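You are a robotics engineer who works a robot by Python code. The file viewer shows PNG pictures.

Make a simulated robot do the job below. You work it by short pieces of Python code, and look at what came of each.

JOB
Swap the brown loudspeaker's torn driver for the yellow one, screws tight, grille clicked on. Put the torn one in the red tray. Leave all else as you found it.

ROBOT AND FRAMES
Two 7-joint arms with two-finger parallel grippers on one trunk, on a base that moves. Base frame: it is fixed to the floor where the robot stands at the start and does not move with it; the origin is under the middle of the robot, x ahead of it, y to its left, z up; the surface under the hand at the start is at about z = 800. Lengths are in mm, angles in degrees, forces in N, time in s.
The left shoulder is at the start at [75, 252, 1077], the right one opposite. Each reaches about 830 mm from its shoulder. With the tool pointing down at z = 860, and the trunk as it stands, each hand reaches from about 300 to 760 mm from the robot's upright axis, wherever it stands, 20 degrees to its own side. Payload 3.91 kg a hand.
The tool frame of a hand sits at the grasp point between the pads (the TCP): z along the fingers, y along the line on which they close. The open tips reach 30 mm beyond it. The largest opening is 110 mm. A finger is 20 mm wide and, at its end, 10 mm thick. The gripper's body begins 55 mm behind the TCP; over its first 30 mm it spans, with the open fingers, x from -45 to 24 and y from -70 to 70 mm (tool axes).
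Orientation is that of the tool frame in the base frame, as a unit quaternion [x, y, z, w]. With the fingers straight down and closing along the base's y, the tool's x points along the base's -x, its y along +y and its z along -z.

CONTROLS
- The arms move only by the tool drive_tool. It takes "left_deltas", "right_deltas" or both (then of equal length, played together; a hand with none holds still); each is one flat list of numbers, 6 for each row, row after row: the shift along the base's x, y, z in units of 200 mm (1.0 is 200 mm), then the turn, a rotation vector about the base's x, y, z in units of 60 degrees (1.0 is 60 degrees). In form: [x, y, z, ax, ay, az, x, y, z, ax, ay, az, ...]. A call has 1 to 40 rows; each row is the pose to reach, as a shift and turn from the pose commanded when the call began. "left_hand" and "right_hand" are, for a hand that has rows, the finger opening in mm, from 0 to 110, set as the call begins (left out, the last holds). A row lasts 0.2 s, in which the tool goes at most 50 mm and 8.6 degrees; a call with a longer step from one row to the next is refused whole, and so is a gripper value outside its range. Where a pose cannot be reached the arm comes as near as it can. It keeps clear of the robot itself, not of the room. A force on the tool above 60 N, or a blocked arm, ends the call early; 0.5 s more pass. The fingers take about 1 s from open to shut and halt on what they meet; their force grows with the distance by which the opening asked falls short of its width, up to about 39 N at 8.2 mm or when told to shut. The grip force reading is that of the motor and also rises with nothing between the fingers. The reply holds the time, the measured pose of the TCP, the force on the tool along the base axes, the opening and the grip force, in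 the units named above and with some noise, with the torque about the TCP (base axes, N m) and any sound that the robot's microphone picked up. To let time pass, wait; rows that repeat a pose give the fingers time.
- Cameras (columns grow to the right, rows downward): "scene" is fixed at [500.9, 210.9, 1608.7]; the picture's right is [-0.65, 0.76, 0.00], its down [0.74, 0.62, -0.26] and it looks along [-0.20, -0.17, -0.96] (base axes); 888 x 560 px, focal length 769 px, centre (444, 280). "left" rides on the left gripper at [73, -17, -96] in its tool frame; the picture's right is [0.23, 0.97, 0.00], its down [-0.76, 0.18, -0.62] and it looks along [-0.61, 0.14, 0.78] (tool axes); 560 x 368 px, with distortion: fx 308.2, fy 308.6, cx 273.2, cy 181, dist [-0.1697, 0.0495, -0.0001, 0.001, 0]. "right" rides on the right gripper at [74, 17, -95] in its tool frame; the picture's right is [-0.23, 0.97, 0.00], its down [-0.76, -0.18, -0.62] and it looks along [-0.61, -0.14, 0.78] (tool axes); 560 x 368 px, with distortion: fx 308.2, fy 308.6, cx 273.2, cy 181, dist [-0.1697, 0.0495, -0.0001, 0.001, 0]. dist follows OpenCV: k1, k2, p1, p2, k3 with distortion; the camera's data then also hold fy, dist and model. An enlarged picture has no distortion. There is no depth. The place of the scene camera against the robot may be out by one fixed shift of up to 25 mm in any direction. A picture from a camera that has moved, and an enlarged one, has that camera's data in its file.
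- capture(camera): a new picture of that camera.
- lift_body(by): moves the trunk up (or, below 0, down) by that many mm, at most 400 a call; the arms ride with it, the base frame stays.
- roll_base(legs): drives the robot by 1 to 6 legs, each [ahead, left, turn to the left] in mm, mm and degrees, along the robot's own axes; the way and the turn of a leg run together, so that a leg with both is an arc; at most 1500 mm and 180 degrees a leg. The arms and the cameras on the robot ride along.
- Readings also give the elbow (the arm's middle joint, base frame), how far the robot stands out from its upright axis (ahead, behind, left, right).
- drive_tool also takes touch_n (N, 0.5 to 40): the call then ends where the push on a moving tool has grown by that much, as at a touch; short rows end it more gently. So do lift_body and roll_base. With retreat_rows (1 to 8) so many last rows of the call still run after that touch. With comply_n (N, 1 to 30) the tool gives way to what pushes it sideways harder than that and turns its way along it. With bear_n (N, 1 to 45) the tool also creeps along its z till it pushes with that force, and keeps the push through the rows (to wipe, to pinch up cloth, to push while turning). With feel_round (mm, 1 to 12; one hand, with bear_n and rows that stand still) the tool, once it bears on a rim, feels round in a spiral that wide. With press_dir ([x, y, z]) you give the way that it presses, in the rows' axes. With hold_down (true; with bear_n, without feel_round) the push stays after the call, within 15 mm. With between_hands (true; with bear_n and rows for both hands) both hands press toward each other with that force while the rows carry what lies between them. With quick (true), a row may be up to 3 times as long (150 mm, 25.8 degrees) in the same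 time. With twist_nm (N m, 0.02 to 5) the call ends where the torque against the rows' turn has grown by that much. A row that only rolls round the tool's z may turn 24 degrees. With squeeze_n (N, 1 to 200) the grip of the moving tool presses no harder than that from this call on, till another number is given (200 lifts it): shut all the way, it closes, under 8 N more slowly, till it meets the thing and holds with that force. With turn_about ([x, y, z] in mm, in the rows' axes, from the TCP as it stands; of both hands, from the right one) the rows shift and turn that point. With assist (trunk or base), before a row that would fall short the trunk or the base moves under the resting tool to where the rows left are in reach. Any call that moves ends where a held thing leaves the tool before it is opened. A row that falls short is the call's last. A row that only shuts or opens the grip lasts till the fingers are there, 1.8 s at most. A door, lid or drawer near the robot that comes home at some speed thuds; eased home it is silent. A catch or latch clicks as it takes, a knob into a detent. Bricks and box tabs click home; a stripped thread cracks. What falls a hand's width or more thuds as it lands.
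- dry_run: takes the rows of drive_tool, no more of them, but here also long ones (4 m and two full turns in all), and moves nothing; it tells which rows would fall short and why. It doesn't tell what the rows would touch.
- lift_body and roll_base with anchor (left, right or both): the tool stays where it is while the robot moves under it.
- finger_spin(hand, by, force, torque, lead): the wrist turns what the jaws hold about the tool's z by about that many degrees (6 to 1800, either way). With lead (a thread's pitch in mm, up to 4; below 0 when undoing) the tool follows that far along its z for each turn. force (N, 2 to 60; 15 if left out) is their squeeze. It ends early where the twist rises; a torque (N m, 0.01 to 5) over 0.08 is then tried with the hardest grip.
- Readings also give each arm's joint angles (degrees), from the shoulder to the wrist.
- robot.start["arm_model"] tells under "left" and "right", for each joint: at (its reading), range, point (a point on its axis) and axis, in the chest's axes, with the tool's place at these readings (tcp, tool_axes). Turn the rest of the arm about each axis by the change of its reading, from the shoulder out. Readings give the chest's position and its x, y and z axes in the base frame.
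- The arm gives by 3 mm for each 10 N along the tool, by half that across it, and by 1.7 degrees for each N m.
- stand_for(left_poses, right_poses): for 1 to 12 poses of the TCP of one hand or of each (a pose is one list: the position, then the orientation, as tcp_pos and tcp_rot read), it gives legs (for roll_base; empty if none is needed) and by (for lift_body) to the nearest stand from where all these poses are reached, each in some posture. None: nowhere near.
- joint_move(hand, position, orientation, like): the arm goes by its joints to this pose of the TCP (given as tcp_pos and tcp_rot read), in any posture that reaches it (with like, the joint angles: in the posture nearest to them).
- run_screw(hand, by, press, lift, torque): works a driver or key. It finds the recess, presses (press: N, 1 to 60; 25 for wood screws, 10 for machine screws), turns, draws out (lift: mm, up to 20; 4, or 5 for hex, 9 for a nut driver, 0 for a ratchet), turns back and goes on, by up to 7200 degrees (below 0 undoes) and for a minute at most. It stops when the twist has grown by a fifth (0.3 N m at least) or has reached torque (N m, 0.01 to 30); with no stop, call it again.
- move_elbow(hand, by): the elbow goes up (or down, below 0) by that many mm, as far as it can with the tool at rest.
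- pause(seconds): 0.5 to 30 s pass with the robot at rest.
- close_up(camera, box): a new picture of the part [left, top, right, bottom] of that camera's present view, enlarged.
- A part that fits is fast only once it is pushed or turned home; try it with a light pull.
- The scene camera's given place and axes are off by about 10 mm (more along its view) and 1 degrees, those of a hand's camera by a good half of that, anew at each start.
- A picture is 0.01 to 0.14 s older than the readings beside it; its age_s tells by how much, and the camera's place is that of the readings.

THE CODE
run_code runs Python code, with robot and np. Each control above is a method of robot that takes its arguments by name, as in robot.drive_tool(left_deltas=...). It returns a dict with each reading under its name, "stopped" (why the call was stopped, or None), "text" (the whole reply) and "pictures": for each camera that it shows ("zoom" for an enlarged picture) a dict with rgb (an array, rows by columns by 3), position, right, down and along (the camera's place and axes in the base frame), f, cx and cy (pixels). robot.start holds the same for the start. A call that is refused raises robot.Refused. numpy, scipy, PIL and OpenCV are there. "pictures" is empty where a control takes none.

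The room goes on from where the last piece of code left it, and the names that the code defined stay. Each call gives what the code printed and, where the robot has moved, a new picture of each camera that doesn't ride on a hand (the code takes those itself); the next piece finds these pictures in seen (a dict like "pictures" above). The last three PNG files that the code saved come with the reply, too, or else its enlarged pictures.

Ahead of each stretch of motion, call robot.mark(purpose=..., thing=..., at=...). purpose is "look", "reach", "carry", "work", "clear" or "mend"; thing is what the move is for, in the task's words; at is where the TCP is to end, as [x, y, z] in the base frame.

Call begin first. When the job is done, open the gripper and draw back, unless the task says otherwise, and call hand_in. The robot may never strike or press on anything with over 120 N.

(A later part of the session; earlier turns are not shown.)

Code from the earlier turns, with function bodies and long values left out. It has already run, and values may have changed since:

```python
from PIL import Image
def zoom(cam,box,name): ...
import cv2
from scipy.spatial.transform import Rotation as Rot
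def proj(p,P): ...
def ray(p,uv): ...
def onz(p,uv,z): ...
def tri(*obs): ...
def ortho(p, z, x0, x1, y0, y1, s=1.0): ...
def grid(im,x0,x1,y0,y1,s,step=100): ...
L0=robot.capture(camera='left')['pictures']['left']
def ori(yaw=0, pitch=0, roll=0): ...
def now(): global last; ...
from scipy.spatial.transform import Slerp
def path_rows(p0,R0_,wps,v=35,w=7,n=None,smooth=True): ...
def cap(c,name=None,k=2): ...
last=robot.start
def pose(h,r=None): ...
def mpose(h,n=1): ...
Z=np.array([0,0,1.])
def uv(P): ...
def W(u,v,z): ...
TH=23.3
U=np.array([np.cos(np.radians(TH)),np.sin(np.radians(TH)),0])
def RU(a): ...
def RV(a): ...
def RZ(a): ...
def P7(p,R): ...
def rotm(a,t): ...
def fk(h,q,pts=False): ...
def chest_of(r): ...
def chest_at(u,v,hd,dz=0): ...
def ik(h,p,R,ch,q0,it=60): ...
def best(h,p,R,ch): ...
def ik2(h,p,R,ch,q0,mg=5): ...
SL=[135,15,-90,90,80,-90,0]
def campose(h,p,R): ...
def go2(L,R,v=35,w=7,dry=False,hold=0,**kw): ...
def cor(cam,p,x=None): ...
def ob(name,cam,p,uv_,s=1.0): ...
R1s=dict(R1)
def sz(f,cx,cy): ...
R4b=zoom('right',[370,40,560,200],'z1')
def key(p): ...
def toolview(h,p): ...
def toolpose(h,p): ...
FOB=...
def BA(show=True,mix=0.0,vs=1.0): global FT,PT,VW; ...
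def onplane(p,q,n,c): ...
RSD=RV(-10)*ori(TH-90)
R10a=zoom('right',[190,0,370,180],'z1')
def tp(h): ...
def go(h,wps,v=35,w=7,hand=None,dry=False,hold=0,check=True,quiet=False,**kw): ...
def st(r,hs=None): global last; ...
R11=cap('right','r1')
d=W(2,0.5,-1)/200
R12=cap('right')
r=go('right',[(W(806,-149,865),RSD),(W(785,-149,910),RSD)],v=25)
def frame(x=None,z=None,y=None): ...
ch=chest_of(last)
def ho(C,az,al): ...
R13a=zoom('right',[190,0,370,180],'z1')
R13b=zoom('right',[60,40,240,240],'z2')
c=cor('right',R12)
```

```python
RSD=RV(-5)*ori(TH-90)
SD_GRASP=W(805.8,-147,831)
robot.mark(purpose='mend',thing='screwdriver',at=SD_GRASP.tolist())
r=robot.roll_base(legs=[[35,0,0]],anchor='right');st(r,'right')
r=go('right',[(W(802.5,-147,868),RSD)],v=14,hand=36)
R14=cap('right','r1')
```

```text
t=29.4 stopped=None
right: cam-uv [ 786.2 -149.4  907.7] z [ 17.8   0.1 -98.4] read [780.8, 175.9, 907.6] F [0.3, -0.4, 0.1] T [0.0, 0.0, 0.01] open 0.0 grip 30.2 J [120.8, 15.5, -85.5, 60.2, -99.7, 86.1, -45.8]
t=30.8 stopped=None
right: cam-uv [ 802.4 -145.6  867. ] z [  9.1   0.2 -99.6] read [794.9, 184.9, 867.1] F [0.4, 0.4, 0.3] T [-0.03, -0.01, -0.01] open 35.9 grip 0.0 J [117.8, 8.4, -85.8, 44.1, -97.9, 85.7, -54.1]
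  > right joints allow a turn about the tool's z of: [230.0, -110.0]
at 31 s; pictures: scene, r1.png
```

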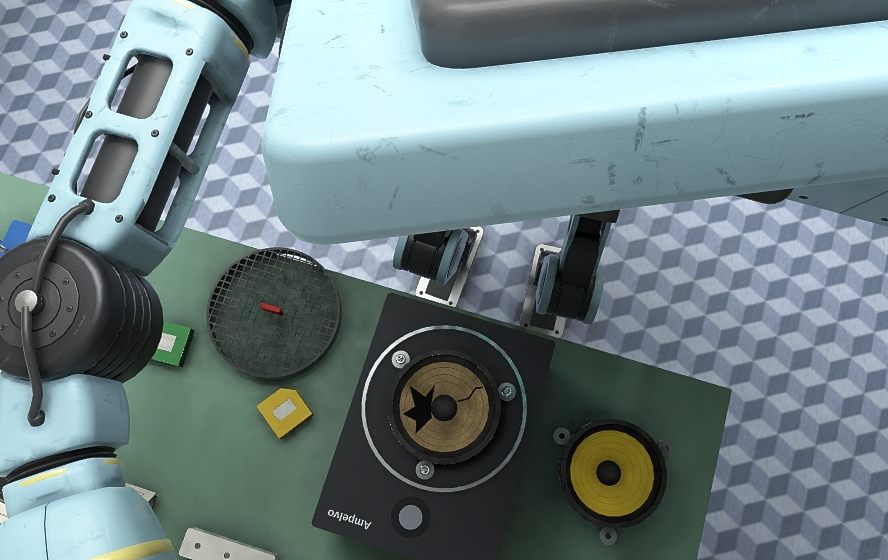

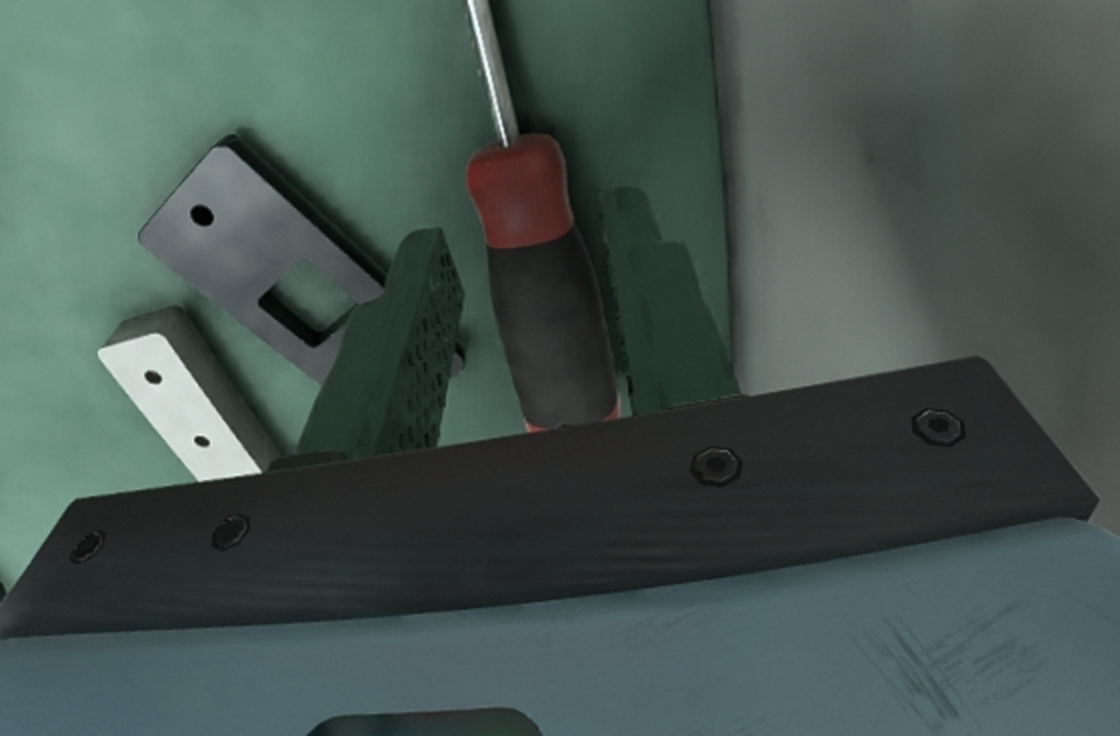

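```python
c=cor('right',R14)
for a,b in [((467,178),(566,161)),((488,245),(574,230)),((467,0),(487,0))]:
    A=onz(c,np.array(a)/2,813.3);B=onz(c,np.array(b)/2,813.3);print(uv((A+B)/2),np.linalg.norm(A-B).round(1))
r=go('right',[(W(805.9,-147,826),RSD)],v=4.5,touch_n=3)
R15=cap('right','r1')
```

```text
[ 805.9 -135.3  813.3] 26.3
[ 805.  -155.5  813.3] 24.4
[807.3 -93.1 813.3] 4.6
t=33.5 stopped=stopped in row 11 (right hand): the force on the tool changed by as much as was asked; the commanded pose now lies on the row's line, as far along as the tool got
right: cam-uv [ 807.2 -145.4  832.3] z [  8.2   0.2 -99.7] read [798.2, 187.0, 832.1] F [0.0, 0.4, 0.3] T [0.03, 0.01, 0.0] open 35.9 grip 0.1 J [114.9, 6.1, -86.6, 39.1, -98.6, 82.8, -57.2]
  > right joints allow a turn about the tool's z of: [230.0, -110.0]
at 33 s; pictures: scene, r1.png
```

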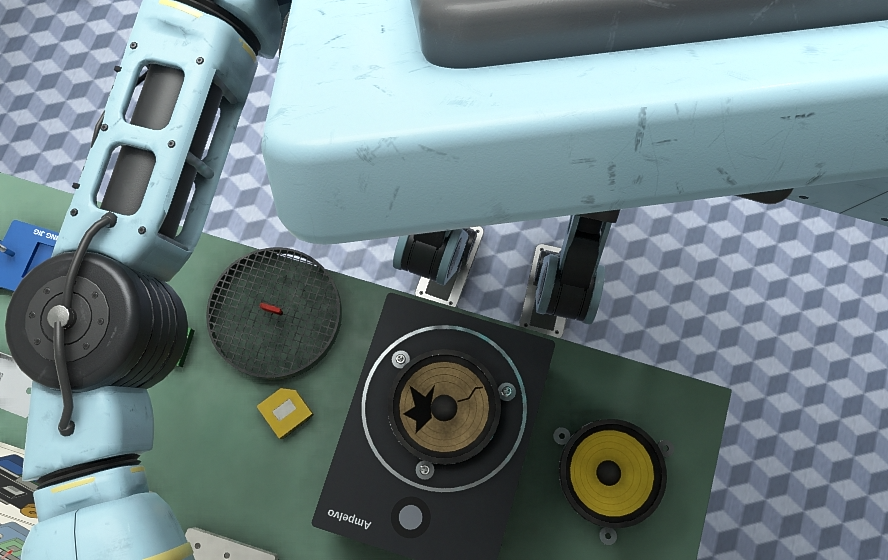

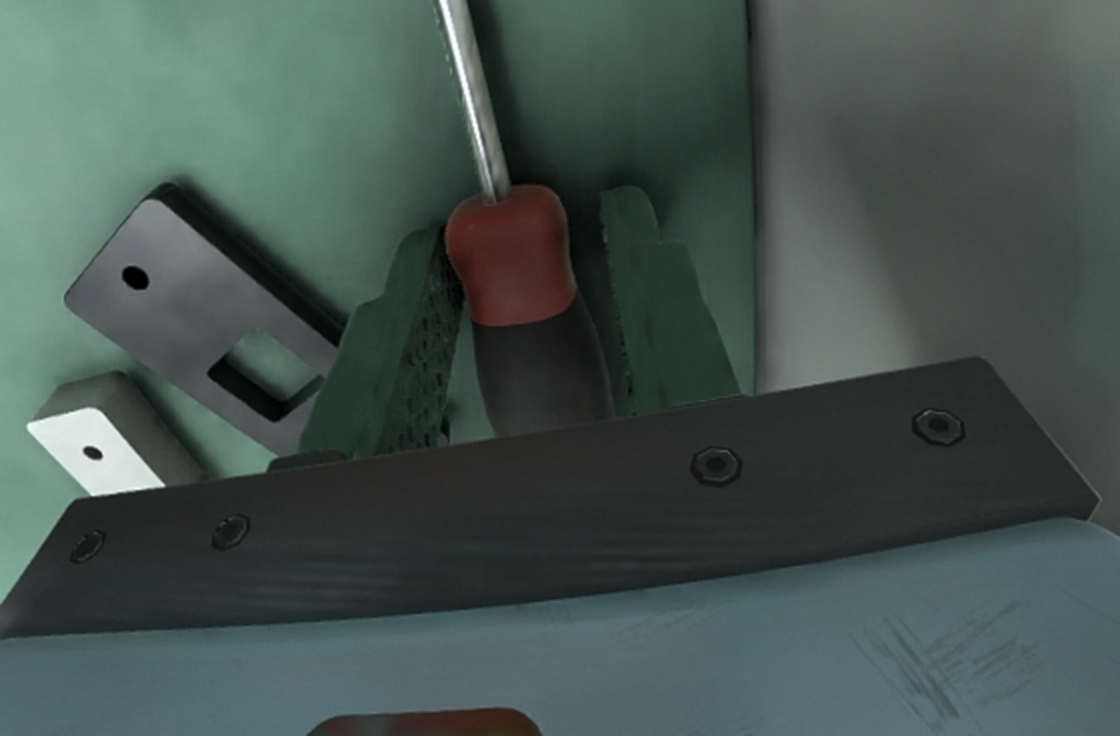

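```python
d=W(-2.5,-1,0)/200
r=robot.drive_tool(right_deltas=list(d)+[0,0,0],right_hand=0);st(r,'right')
SD_PICK=tp('right')
R16=cap('right','a')
robot.mark(purpose='carry',thing='screwdriver',at=W(790,-147,890).tolist())
r=go('right',[(W(803,-146.5,850),RSD),(W(790,-147,890),RSD)],v=16)
R17=cap('right','r1')
```

```text
t=34.1 stopped=None
right: cam-uv [ 804.4 -148.7  831.7] z [  8.3   0.  -99.7] read [797.4, 183.8, 833.5] F [0.5, -0.4, 0.3] T [0.0, -0.04, -0.03] open 25.7 grip 39.9 J [114.9, 7.3, -86.7, 41.2, -98.7, 82.9, -56.1]
  > right joints allow a turn about the tool's z of: [230.0, -110.0]
t=35.4 stopped=None
right: cam-uv [ 790.  -145.1  889.7] z [  9.2   0.2 -99.6] read [781.7, 179.4, 889.4] F [0.0, 0.5, -0.3] T [-0.01, 0.0, 0.01] open 25.6 grip 39.3 J [119.5, 11.7, -85.3, 51.9, -97.3, 88.2, -49.8]
  > right joints allow a turn about the tool's z of: [220.0, -120.0]
at 35 s; pictures: scene, a.png, r1.png
```

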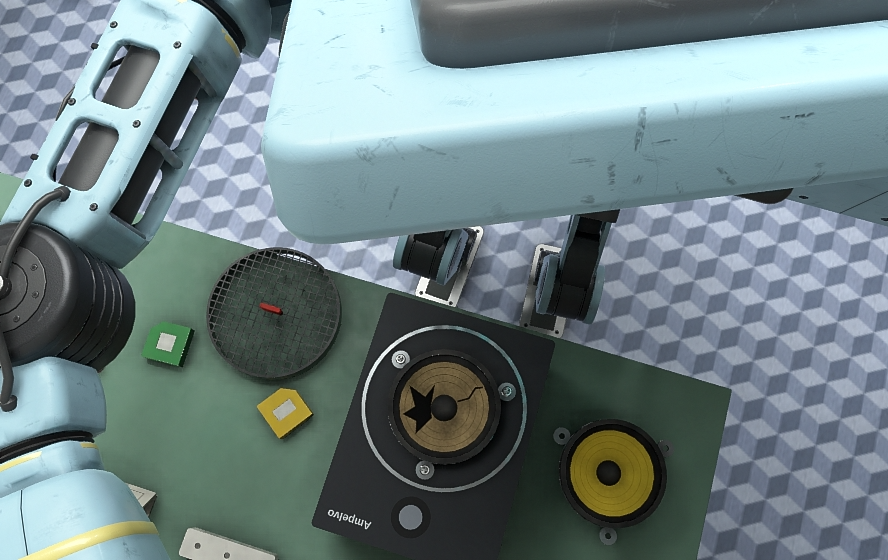

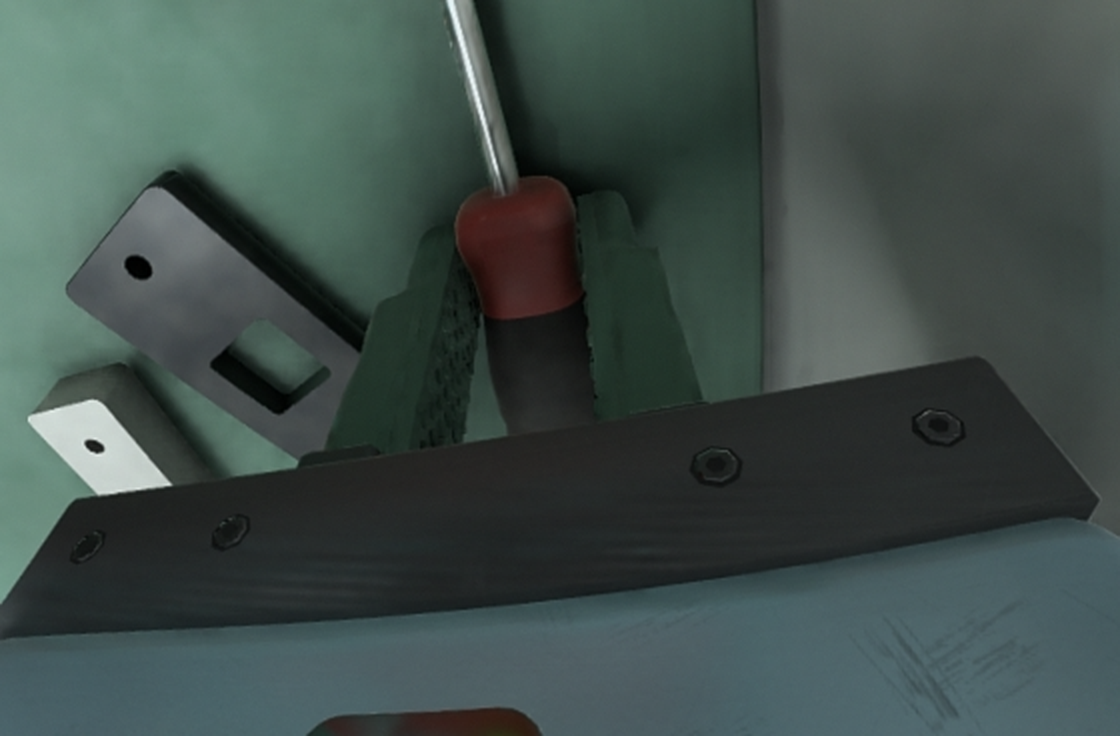

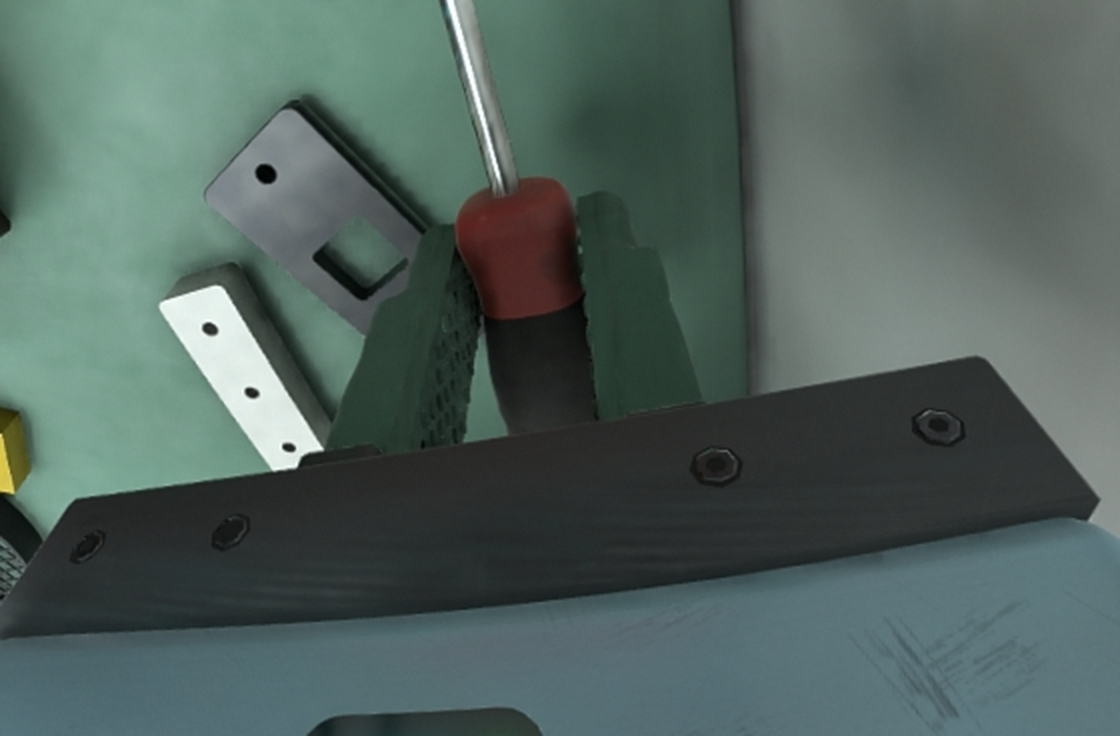

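```python
R17a=zoom('right',[190,0,330,200],'z1')
ch=chest_of(last)
def ho(C,az,al):
    hdir=RZ(az).apply(U);a=hdir*np.cos(np.radians(al))-Z*np.sin(np.radians(al))
    zr=-hdir*np.sin(np.radians(al))-Z*np.cos(np.radians(al))
    return (C-18*zr,frame(x=a,z=zr)),(C-52*a,frame(y=zr,z=a)),a
for C,az,al in [(W(590,-50,1060),-70,45),(W(590,-50,1060),-70,55),(W(570,-50,1050),-80,55)]:
    Rp,Lp,a=ho(C,az,al);print(az,al,np.degrees((Rp[1]*RSD.inv()).magnitude()).round())
    q,e=ik2('right',*Rp,ch,[135,15,-90,90,-80,60,120]);print('  R',q.round(),round(e,1))
    for dz in [0,75]:
        q,e=ik2('left',Lp[0]-dz*a,Lp[1],ch,SL);print('  L',q.round(),round(e,1))
    Rw=[(W(720,-140,1000),ori(TH-110)),(W(630,-100,1060),Slerp([0,1],Rot.concatenate([ori(TH-190),Rp[1]]))(0.3)),Rp]
    go('right',Rw,dry=True)
    go('left',[(Lp[0]-80*a,Lp[1])],dry=True)
```

```text
z1 (369, 560, 3) {'position': array([761.5, 249.8, 986.3]), 'right': array([0.9814, 0.1708, 0.0886]), 'down': array([ 0.0837, -0.7934,  0.603 ]), 'along': array([ 0.1734, -0.5844, -0.7928]), 'f': 532.2, 'cx': 305.1, 'cy': 335.7, 'age_s': 0.095}
-70 45 163.0
  R [133.  33. -85.  94. -45.  71. 129.] 0.0
  L [118.  31. -57. 115.  90. -76. 104.] 0.0
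  L [128.  40. -58. 116. 103. -75. 102.] 0.0
every row is in reach
every row is in reach
-70 55 165.0
  R [128.  36. -83.  94. -40.  66. 124.] 0.0
  L [130.  29. -68. 108.  98. -78. 103.] 0.0
  L [136.  33. -64. 107. 107. -84. 101.] 0.0
every row is in reach
every row is in reach
-80 55 173.0
  R [134.  42. -91. 107. -42.  51. 133.] 0.0
  L [127.  29. -66. 109. 102. -78.  94.] 0.0
  L [134.  34. -63. 106. 111. -83.  90.] 0.0
every row is in reach
every row is in reach
at 35 s; pictures: scene, z1.png
```

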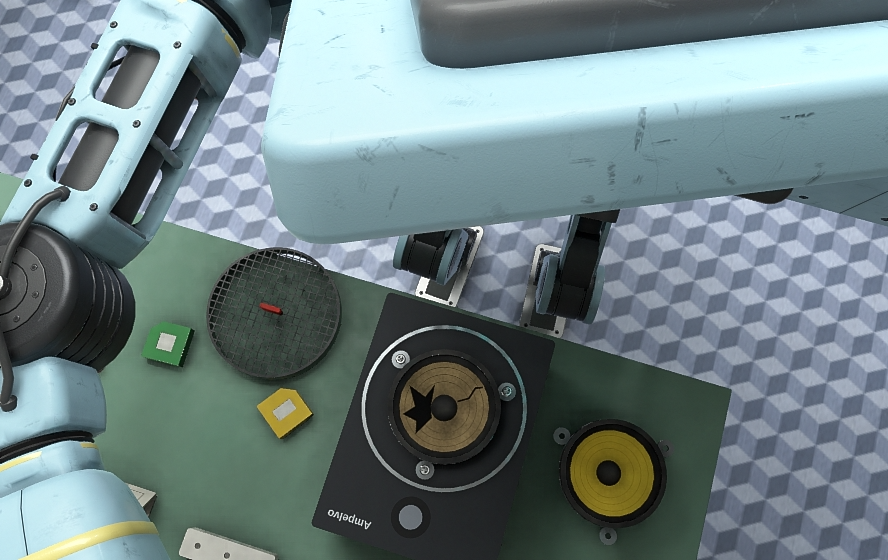

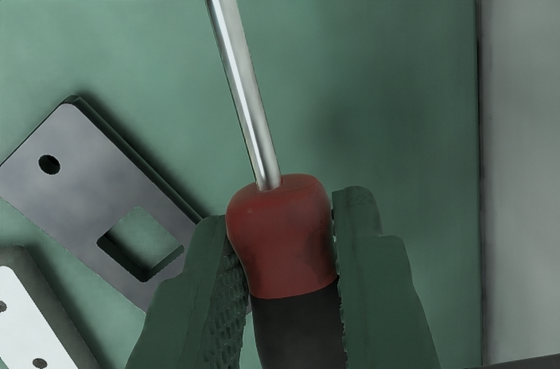

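```python
def go2(L,R,v=35,w=7,dry=False,hold=0,**kw):
    pl=tp('left');pr=tp('right')
    n=max(len(path_rows(*pl,L,v,w)),len(path_rows(*pr,R,v,w)))//6
    a=dict(left_deltas=path_rows(*pl,L,v,w,n),right_deltas=path_rows(*pr,R,v,w,n))
    for k in a: a[k]+=a[k][-6:]*hold
    r=robot.dry_run(**a)
    if dry: print(r['text']);return r
    if 'every row is in reach' not in r['text']: raise Exception(r['text'])
    r=robot.drive_tool(**a,**kw);st(r);return r
HC=W(590,-50,1060);Rp,Lp,a=ho(HC,-70,48);HR,HL,HA=Rp,Lp,a
robot.mark(purpose='carry',thing='screwdriver',at=Rp[0].tolist())
Lmid=(W(505,230,1100),Slerp([0,1],Rot.concatenate([tp('left')[1],Lp[1]]))(0.45))
r=go2([Lmid],[(W(745,-145,975),ori(TH-100)),(W(690,-130,1015),ori(TH-140))],left_hand=52)
L2=cap('left','a')
L2a=zoom('left',[60,0,330,180],'z1')
r=go2([(Lp[0]-90*a,Lp[1])],[(W(630,-100,1060),Slerp([0,1],Rot.concatenate([ori(TH-190),Rp[1]]))(0.3)),Rp])
L3=cap('left','b');R18=cap('right','r1')
```

```text
t=37.9 stopped=None
left: cam-uv [ 504.8  229.3 1100.1] z [  8.4 -31.4 -94.6] read [372.9, 410.3, 1100.3] F [-0.3, 0.4, 0.0] T [-0.01, -0.02, 0.05] open 51.4 grip 0.1 J [15.1, 122.1, 40.3, 120.3, 136.3, -74.3, 53.9]
right: cam-uv [ 689.2 -131.3 1014.6] z [  -0.3    0.2 -100. ] read [684.5, 153.4, 1014.9] F [0.1, 0.3, -0.8] T [-0.04, 0.0, 0.0] open 25.6 grip 38.9 J [131.2, 19.9, -83.3, 76.0, -83.0, 101.9, 17.1]
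  > left joints allow a turn about the tool's z of: [240.0, -140.0]
  > right joints allow a turn about the tool's z of: [150.0, -190.0]
z1 (369, 560, 3) {'position': array([ 300.3,  382. , 1193.5]), 'right': array([-0.6762,  0.6627, -0.3219]), 'down': array([0.43  , 0.7099, 0.5578]), 'along': array([ 0.5981,  0.2387, -0.765 ]), 'f': 552.1, 'cx': 444.8, 'cy': 370.9, 'age_s': 0.075}
t=42.1 stopped=None
left: cam-uv [ 559.2   40.5 1165.3] z [ 23.  -62.7 -74.4] read [497.2, 258.5, 1165.3] F [0.5, -0.1, -0.2] T [0.01, -0.01, -0.01] open 51.4 grip 0.0 J [-4.7, 139.0, 66.1, 112.2, 138.1, -48.6, 79.8]
right: cam-uv [ 592.6  -61.9 1072.3] z [-25.6  70.  -66.7] read [571.2, 179.2, 1073.4] F [-0.4, -0.3, -0.8] T [0.0, 0.01, 0.01] open 25.6 grip 39.2 J [127.9, 33.5, -78.3, 93.7, -47.5, 72.1, 130.8]
  > left joints allow a turn about the tool's z of: [270.0, -110.0]
  > right joints allow a turn about the tool's z of: [80.0, -320.0]
at 42 s; pictures: scene, z1.png, b.png, r1.png
```

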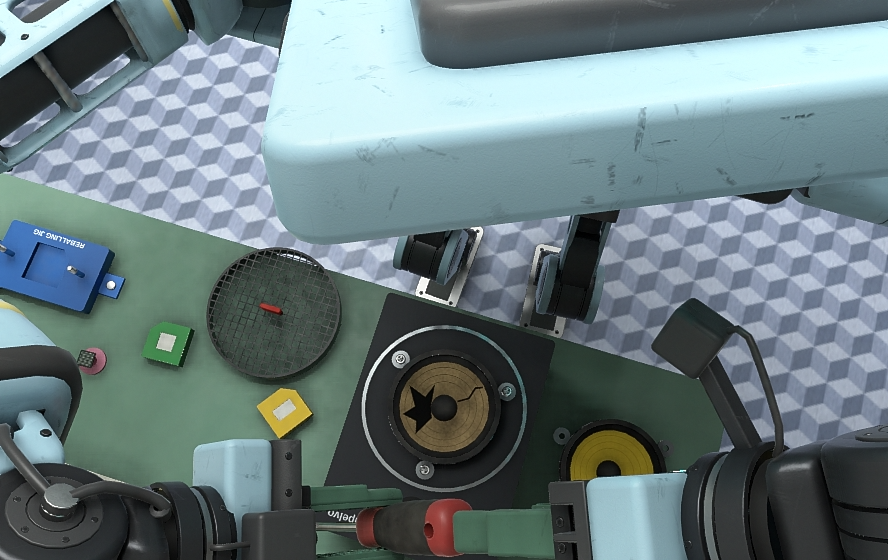

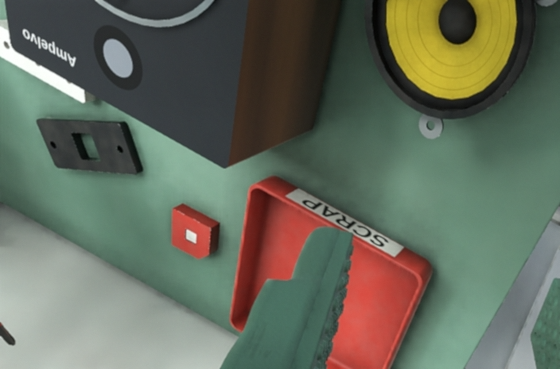

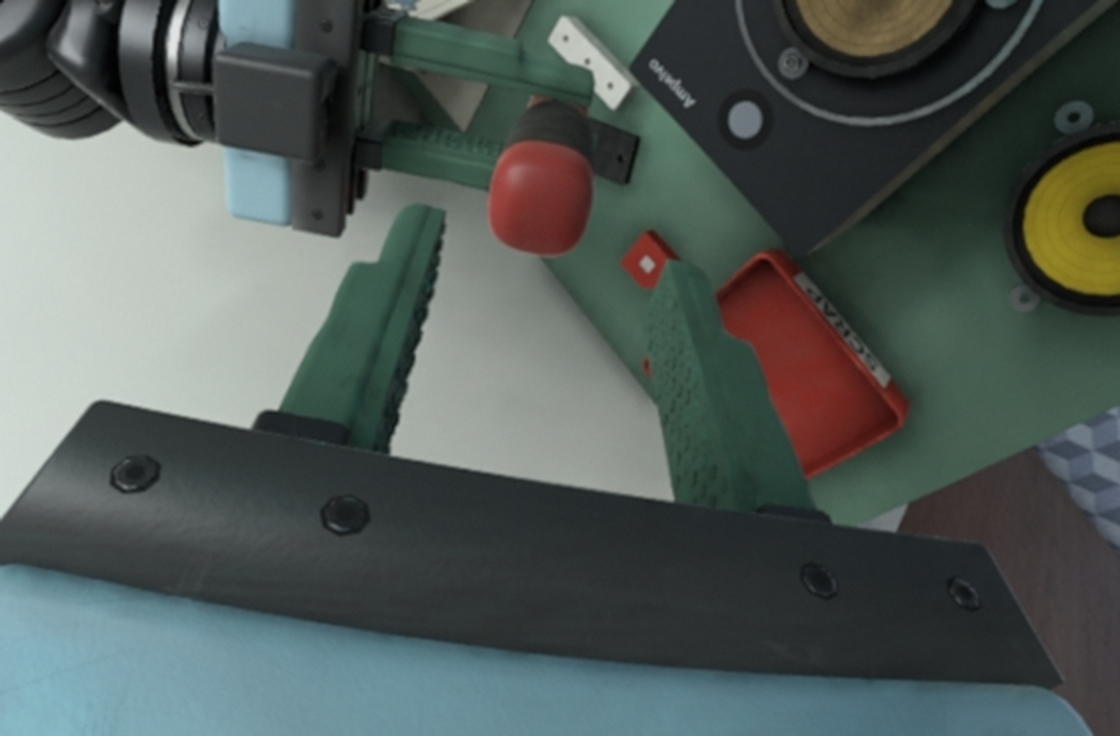

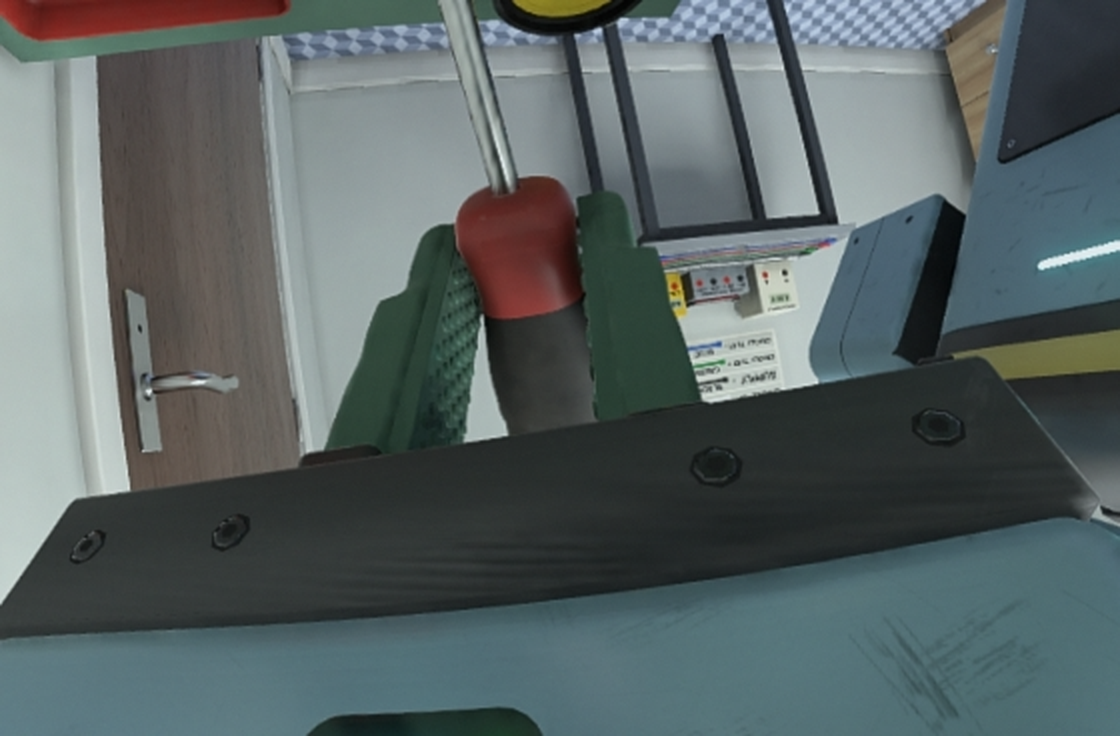

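```python
go('left',[HL],dry=True)
go('left',[(W(546,-36,1100),ori(TH))],dry=True)
go('left',[(W(461,13,1100),ori(TH))],dry=True)
print(last['left_elbow'],uv(last['left_elbow']))
for p,R in [HL,(W(546,-36,1095),ori(TH)),(W(460,-85,1095),ori(TH)),(W(461,13,1095),ori(TH))]:
    q,e=ik2('left',p,R,chest_of(last),last['left_joint angles'],2);print(q.round(),e)
L3a=zoom('left',[170,20,390,180],'z1')
L3b=zoom('left',[330,0,560,170],'z2')
S3=zoom('scene',[290,470,570,560],'z3')
```

```text
every row is in reach
left hand would fall short: row 4, 5, 6, 7, 8 (row 4: joint 2 at its end (1 is at the shoulder); short by 17.0 mm and 7.0 degrees; another posture of the arm reaches the last pose; with assist the robot looks for a place from which the rows are in reach)
left hand would fall short: row 5, 6, 7, 8 (row 5: joint 2 at its end (1 is at the shoulder); short by 12.0 mm and 4.0 degrees; another posture of the arm reaches the last pose; with assist the robot looks for a place from which the rows are in reach)
[159.2, 525.1, 1291.0] [ 353.9  419.3 1291. ]
[-31. 144.  87. 113. 109. -52. 100.] 0.009420549331320964
[-29. 145.  90. 114. 118. -76.  81.] 98.3113855738158
[-23. 145.  90. 125. 124. -66.  90.] 123.76118476209834
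[-22. 145.  90. 122. 126. -81.  88.] 52.33682541993472
z1 (369, 560, 3) {'position': array([ 409. ,  245.5, 1247.7]), 'right': array([-0.6631,  0.3711, -0.6501]), 'down': array([0.1778, 0.9217, 0.3449]), 'along': array([ 0.7272,  0.1131, -0.6771]), 'f': 662.4, 'cx': 264.1, 'cy': 371.1, 'age_s': 0.093}
z2 (369, 560, 3) {'position': array([ 409. ,  245.5, 1247.7]), 'right': array([-0.6631,  0.3711, -0.6501]), 'down': array([0.1778, 0.9217, 0.3449]), 'along': array([ 0.7272,  0.1131, -0.6771]), 'f': 569.5, 'cx': -59.9, 'cy': 389.4, 'age_s': 0.093}
z3 (560, 888, 3) {'position': array([ 500.9,  210.9, 1608.7]), 'right': array([-0.6464,  0.763 ,  0.    ]), 'down': array([ 0.7359,  0.6234, -0.2642]), 'along': array([-0.2016, -0.1708, -0.9645]), 'f': 2439.8, 'cx': 488.4, 'cy': -328.0, 'age_s': 0.087}
at 42 s; pictures: scene, z1.png, z2.png, z3.png
```

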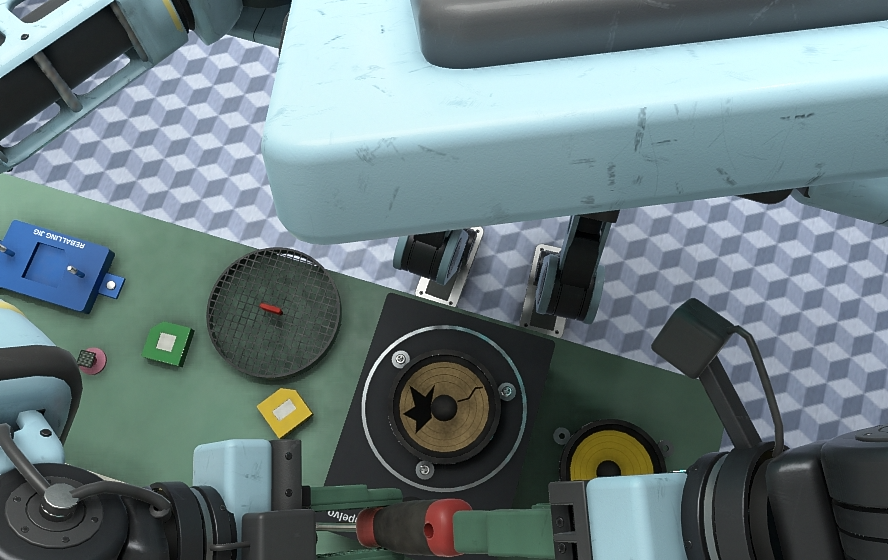

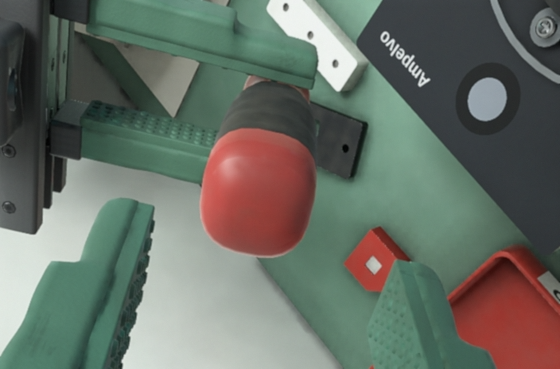

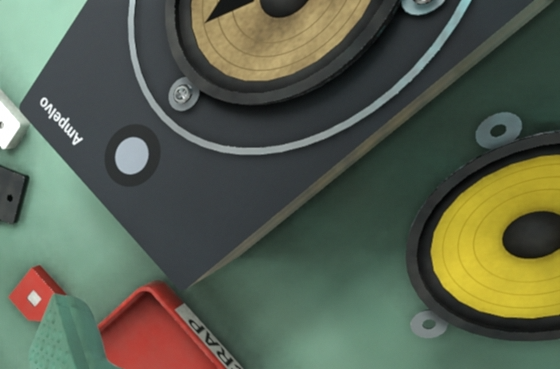

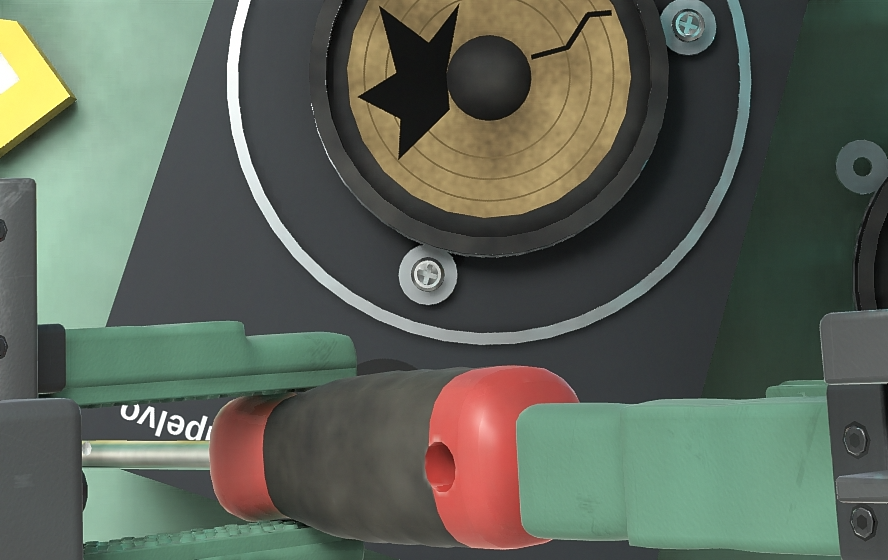

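```python
ob('tweeter','left',L3b,(131.5,155.5));ob('sC','left',L3b,(180.5,94),1.5);ob('red','left',L3a,(373.5,265.5));ob('bhole','left',L3a,(346,149));ob('hole1','left',L3a,(286,7));ob('hole2','left',L3a,(310,35.5));ob('hole3','left',L3a,(335,64.5))
ob('e1','left',L3b,(498,130.5));ob('e3','left',L3b,(429,324.5))
ob('tweeter','left',L2a,(118,58));ob('red','left',L2a,(191,237.5));ob('bhole','left',L2a,(121,149));ob('e3','left',L2a,(430.5,126))
L0z=dict(L0);L0z.update(f=735.0,fy=735.0,cx=354.2,cy=467.1,dist=None)
ob('e1','left',L0z,(158,191));ob('e2','left',L0z,(394,98.5));ob('e3','left',L0z,(349,334))
Sy=sz(2692.5,-154.5,-420.0)
ob('e1','scene',Sy,(258.5,126));ob('e2','scene',Sy,(622.5,169));ob('e3','scene',Sy,(420,476))
FOB+=[('left',toolview('left',L3a),1,-1,51.4,(154,206),3),('left',toolview('left',L3a),1,1,51.4,(397,259),3),('left',toolview('left',L3a),-1,1,51.4,(368,325),4)]
FOB+=[('left',toolview('left',L0),1,-1,109.8,(160,92.5),1.5),('left',toolview('left',L0),-1,-1,109.8,(159,130),2),('left',toolview('left',L0),1,1,109.8,(388.5,143),1.5),('left',toolview('left',L0),-1,1,109.8,(373,173),1.5)]
BA(True,0,0.8)
```

```text
cost 30.5 finger [ 0.19  9.39 29.87  0.78]
scene [-10.51   7.68  15.72  -0.61  -0.23   0.32] [3.21 2.99 2.11 0.26 0.24 0.14]
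left [-0.67  2.41 -2.63 -0.15 -0.17 -0.51] [0.52 0.91 1.04 0.14 0.13 0.15]
right [ 3.66  8.06 -1.47 -0.2   0.44 -0.27] [0.4  0.77 0.99 0.15 0.12 0.1 ]
bhole [708.1 169.8 807.9] [ 717.5 -124.1  807.9] [0.5 0.5 1.4] [0.5, 0.5, 0.9, 0.4, 0.9, 0.2, 0.3, 0.5, 0.5, 0.6, 0.7]
e1 [407.9 260.9 843.1] [477.9  78.3 843.1] [0.7 0.6 2.2] [0.3, 0.4, 0.2]
e2 [353.4 343.5 842.9] [460.5 175.7 842.9] [0.8 0.8 3. ] [0.4, 0.2]
e3 [452.2 349.3 842.9] [553.5 141.9 842.9] [0.7 0.7 1.9] [0.3, 0.8, 0.8, 0.3]
easel [703.3  -8.6 805.2] [ 642.6 -286.1  805.2] [1.5 0.8 2.6] [0.0, 0.3, 0.3, 0.2]
entry [800.4 203.6 813.5] [ 815.6 -129.6  813.5] [0.8 0.7 2. ] [0.3, 0.4, 0.4, 0.4]
green [ 590.2 -106.7  811. ] [ 499.8 -331.4  811. ] [1.  1.2 2.9] [0.5, 0.0, 0.2]
hole1 [710.3  59.  814.7] [ 675.7 -226.8  814.7] [0.6 0.6 1.5] [0.3, 0.2, 0.1, 0.8, 0.5, 0.6, 0.2, 0.6]
hole2 [698.4  86.7 814.7] [ 675.7 -196.6  814.7] [0.6 0.6 1.4] [0.4, 0.3, 0.9, 0.4, 0.3, 0.6, 0.2, 0.1, 0.6]
hole3 [686.6 114.4 814.8] [ 675.9 -166.5  814.8] [0.5 0.6 1.4] [0.3, 0.4, 0.3, 0.2, 0.1, 0.3, 0.6]
pin [ 585.1 -197.   805.5] [ 459.5 -412.4  805.5] [1.4 2.2 3.8] [0.5, 0.5, 0.4]
red [717.4 260.8 813.2] [762.  -44.2 813.2] [1.  0.7 1.8] [0.3, 0.2, 0.3, 1.1, 0.5, 0.4, 0.6]
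sA [456.2 104.4 912.1] [460.3 -84.6 912.1] [0.6 0.6 1.7] [0.3, 0.7, 0.3, 0.1]
sB [418.1 195.1 915.3] [461.2  13.9 915.3] [0.7 0.5 3.5] [0.0, 0.0]
sC [515.5 183.2 912.1] [545.9 -35.6 912.1] [0.6 0.5 1.6] [1.0, 1.1, 1.2, 0.4, 0.2, 0.4]
sdtip [758.4 296.4 806.9] [813.8 -27.8 806.9] [2.4 1.5 2.9] [1.1, 1.2]
stencil [ 743.2 -229.7  783.6] [ 591.7 -505.   783.6] [7.2 5.5 9.1] [0.7, 0.3, 0.6]
tab [463.3 161.2 937.2] [489.2 -35.2 937.2] [0.6 0.6 1.7] [0.1, 0.1, 0.4, 0.6]
tweeter [553.3 199.  904.6] [586.9 -36.1 904.6] [0.5 0.5 1.3] [0.6, 1.0, 1.5, 1.4, 0.8, 0.4, 0.2, 0.3, 0.2, 0.5]
yellow [562.5  33.7 811.7] [ 530.  -191.5  811.7] [0.7 0.7 2. ] [0.3, 0.8, 0.5]
[ 294.  318. 1136.] [ 0.6 -0.9  0.4]
[ 300.  382. 1194.] [-0.   0.2  0.1]
[ 380.  185. 1130.] [0.8 0.9 1. ]
[ 405.  207. 1110.] [-0.4  1.  -0.6]
[ 409.  246. 1248.] [-0.9 -0.2 -0.3]
[ 423.   42. 1150.] [-0.4  0.4 -0.2]
[ 425.   -5. 1160.] [ 0.2 -0.1 -0.1]
[ 445.  -34. 1154.] [ 0.7 -0.4  0. ]
[ 446.  230. 1072.] [-0.2  0.1 -0. ]
[ 450.  234. 1090.] [-1.  -0.8 -0.4]
[ 752.  245. 1004.] [-0.1 -0.8  0.3]
[764. 239. 995.] [-0.1 -0.4  0.4]
[773. 250. 936.] [ 0.6  1.4 -0.4]
at 42 s; pictures: none, as the robot has not moved
```

```python
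pr,Rr=tp('right');pl,Rl=tp('left')
def plane(c,q1,q2):
    o,d1=ray(c,q1);o,d2=ray(c,q2);n=np.cross(d1,d2);n/=np.linalg.norm(n);return n,n@o
cR=cor('right',toolview('right',R17a))
n,k=plane(cR,(222,0),(269,185))
E=onplane(cR,(269.5,187),Z,18.7);print('entry',E,'shaft far',onplane(cR,(222,0),Z,21))
for a_,b_ in [((207,0),(237,0)),((257,186),(281,181))]:
    o,d1=ray(cR,a_);o,d2=ray(cR,b_);w=abs((d1-d2)@n);m=(d1+d2)/2;print(o+m*5.0/w)
cS=cor('scene',S3);cL=cor('left',L3a)
nS,kS=plane(cS,(85,453),(520,457))
toR=lambda X:Rr.inv().apply(X-pr).round(1)
toL=lambda X:Rl.inv().apply(X-pl).round(1)
for q in [(258,195),(265,130),(277,88)]:
    X=onplane(cL,q,nS,kS);print(q,toR(X),toL(X))
# finger tips as other cameras see them
for nm,p_,R_,op in [('R',pr,Rr,25.6),('L',pl,Rl,51.4)]:
    pts=p_+R_.apply([[sx*9.4,sy*(op/2+.8),30] for sx in(1,-1) for sy in (1,-1)])
    print(nm,proj(cS,pts)[0].round(),proj(cL,pts)[0].round())
def overlay(p,c,ptsl,name,k=2):
    im=cv2.resize(p['rgb'],None,fx=k,fy=k,interpolation=cv2.INTER_CUBIC)
    for pts in ptsl:
        q=proj(c,pts)[0].reshape(-1,2)*k
        for x in q: cv2.circle(im,(int(round(x[0])),int(round(x[1]))),1 if len(q)>6 else 3,(0,255,255),-1)
    Image.fromarray(im).save(name+'.png')
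def sdmodel(E,d,yv):
    d=d/np.linalg.norm(d);y=yv-d*(d@yv);y/=np.linalg.norm(y);z=np.cross(d,y);out=[]
    t=np.linspace(0,2*np.pi,60)
    for s,r_,e in [(-7,12.8,2.6),(-26,12,2.6),(-50,14.8,2.6),(-87,15.2,2.6),(5,2.5,2),(40,2.5,2),(88,2.5,2)]:
        cx=np.sign(np.cos(t))*np.abs(np.cos(t))**(2/e);sx=np.sign(np.sin(t))*np.abs(np.sin(t))**(2/e)
        out.append(E+s*d+r_*(np.outer(cx,y)+np.outer(sx,z)))
    out.append(np.array([E-100*d,E+100*d]));return out
dR=onplane(cR,(222,0),Z,21)-E
M=sdmodel(pr+Rr.apply(E),Rr.apply(dR),Rr.apply([0,1,0]))
overlay(L3a,cL,M,'a');overlay(S3,cS,M,'b',1)
```

```text
entry [19.0594054  -0.05507812 18.7       ] shaft far [57.25785498  0.47521201 21.        ]
[58.49541865  2.75899763  6.06661926]
[26.23991298  2.59438384  2.71123254]
(258, 195) [-75.5  -2.   14.8] [ 1.6 -3.2 65.6]
(265, 130) [-24.5  -2.1  16.3] [  1.7  -1.7 116.6]
(277, 88) [26.6 -2.4 20.7] [  1.6   2.8 167.7]
R [[301. 373.]
 [305. 506.]
 [355. 371.]
 [361. 508.]] [[314.  63.]
 [294. 138.]
 [317.  78.]
 [295. 156.]]
L [[765. 399.]
 [554. 420.]
 [774. 507.]
 [561. 538.]] [[395. 260.]
 [155. 207.]
 [367. 328.]
 [144. 283.]]
at 42 s; pictures: a.png, b.png
```

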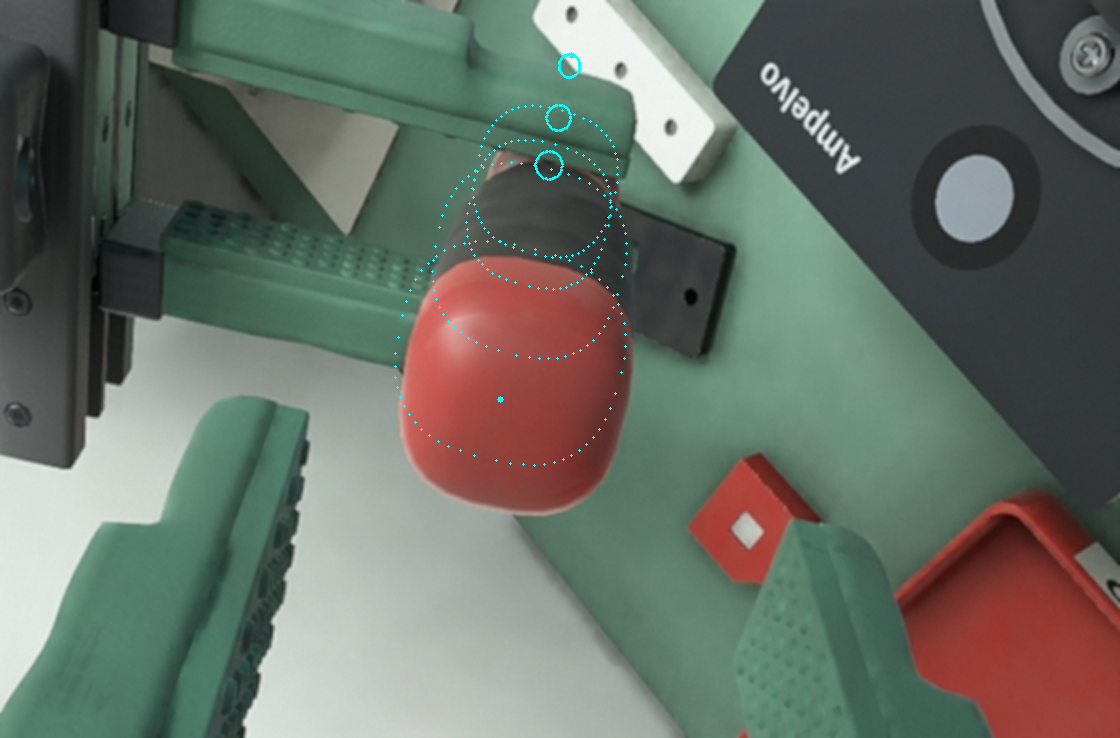

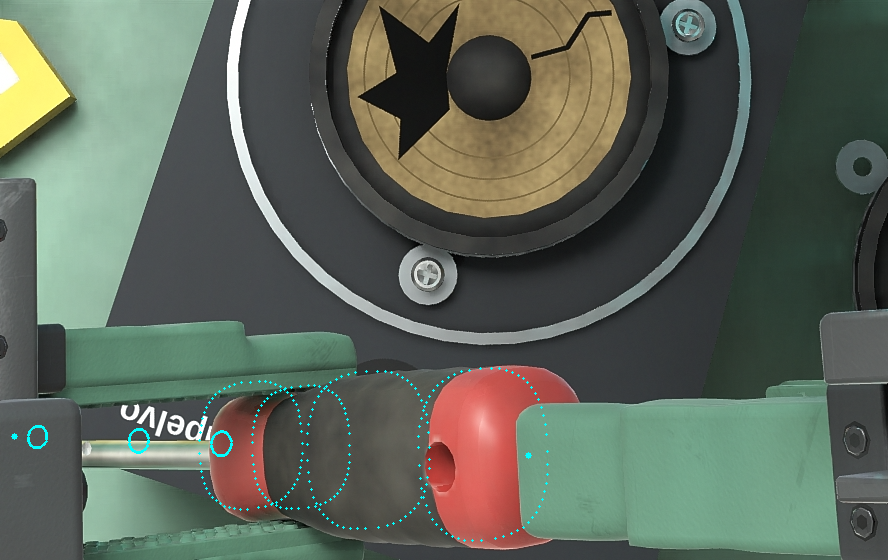

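```python
dL=Rl.apply([0.005,0.055,1.0]);Rt=frame(x=Rl.apply([1,0,0]),z=dL);pt=pl+Rl.apply([-1,-1.5,90])
robot.mark(purpose='reach',thing='screwdriver',at=pt.tolist())
r=go('left',[(pt-60*dL,Rt),(pt,Rt)],v=20)
L4=cap('left','r1');L4a=zoom('left',[170,0,390,260],'z1');S4=zoom('scene',[290,470,570,560],'z3')
pl,Rl=tp('left');print(toL(pr+Rr.apply(E)))
```

```text
t=43.8 stopped=None
left: cam-uv [ 580.7  -16.3 1098.8] z [ 21.1 -59.2 -77.8] read [539.3, 213.5, 1098.7] F [-0.5, 0.2, 0.4] T [0.0, -0.01, 0.0] open 51.4 grip 0.1 J [-22.1, 146.6, 76.6, 110.8, 118.8, -48.1, 93.8]
  > left joints allow a turn about the tool's z of: [270.0, -80.0]
z1 (369, 560, 3) {'position': array([ 454.4,  199.2, 1184. ]), 'right': array([-0.686 ,  0.3955, -0.6107]), 'down': array([0.1946, 0.9086, 0.3697]), 'along': array([ 0.7011,  0.1348, -0.7002]), 'f': 408.8, 'cx': 270.1, 'cy': 260.6, 'age_s': 0.1}
z3 (560, 888, 3) {'position': array([ 500.9,  210.9, 1608.7]), 'right': array([-0.6464,  0.763 ,  0.    ]), 'down': array([ 0.7359,  0.6234, -0.2642]), 'along': array([-0.2016, -0.1708, -0.9645]), 'f': 2439.8, 'cx': 488.4, 'cy': -328.0, 'age_s': 0.094}
[ 4.2 -2.1 70.1]
at 44 s; pictures: scene, r1.png, z1.png, z3.png
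```

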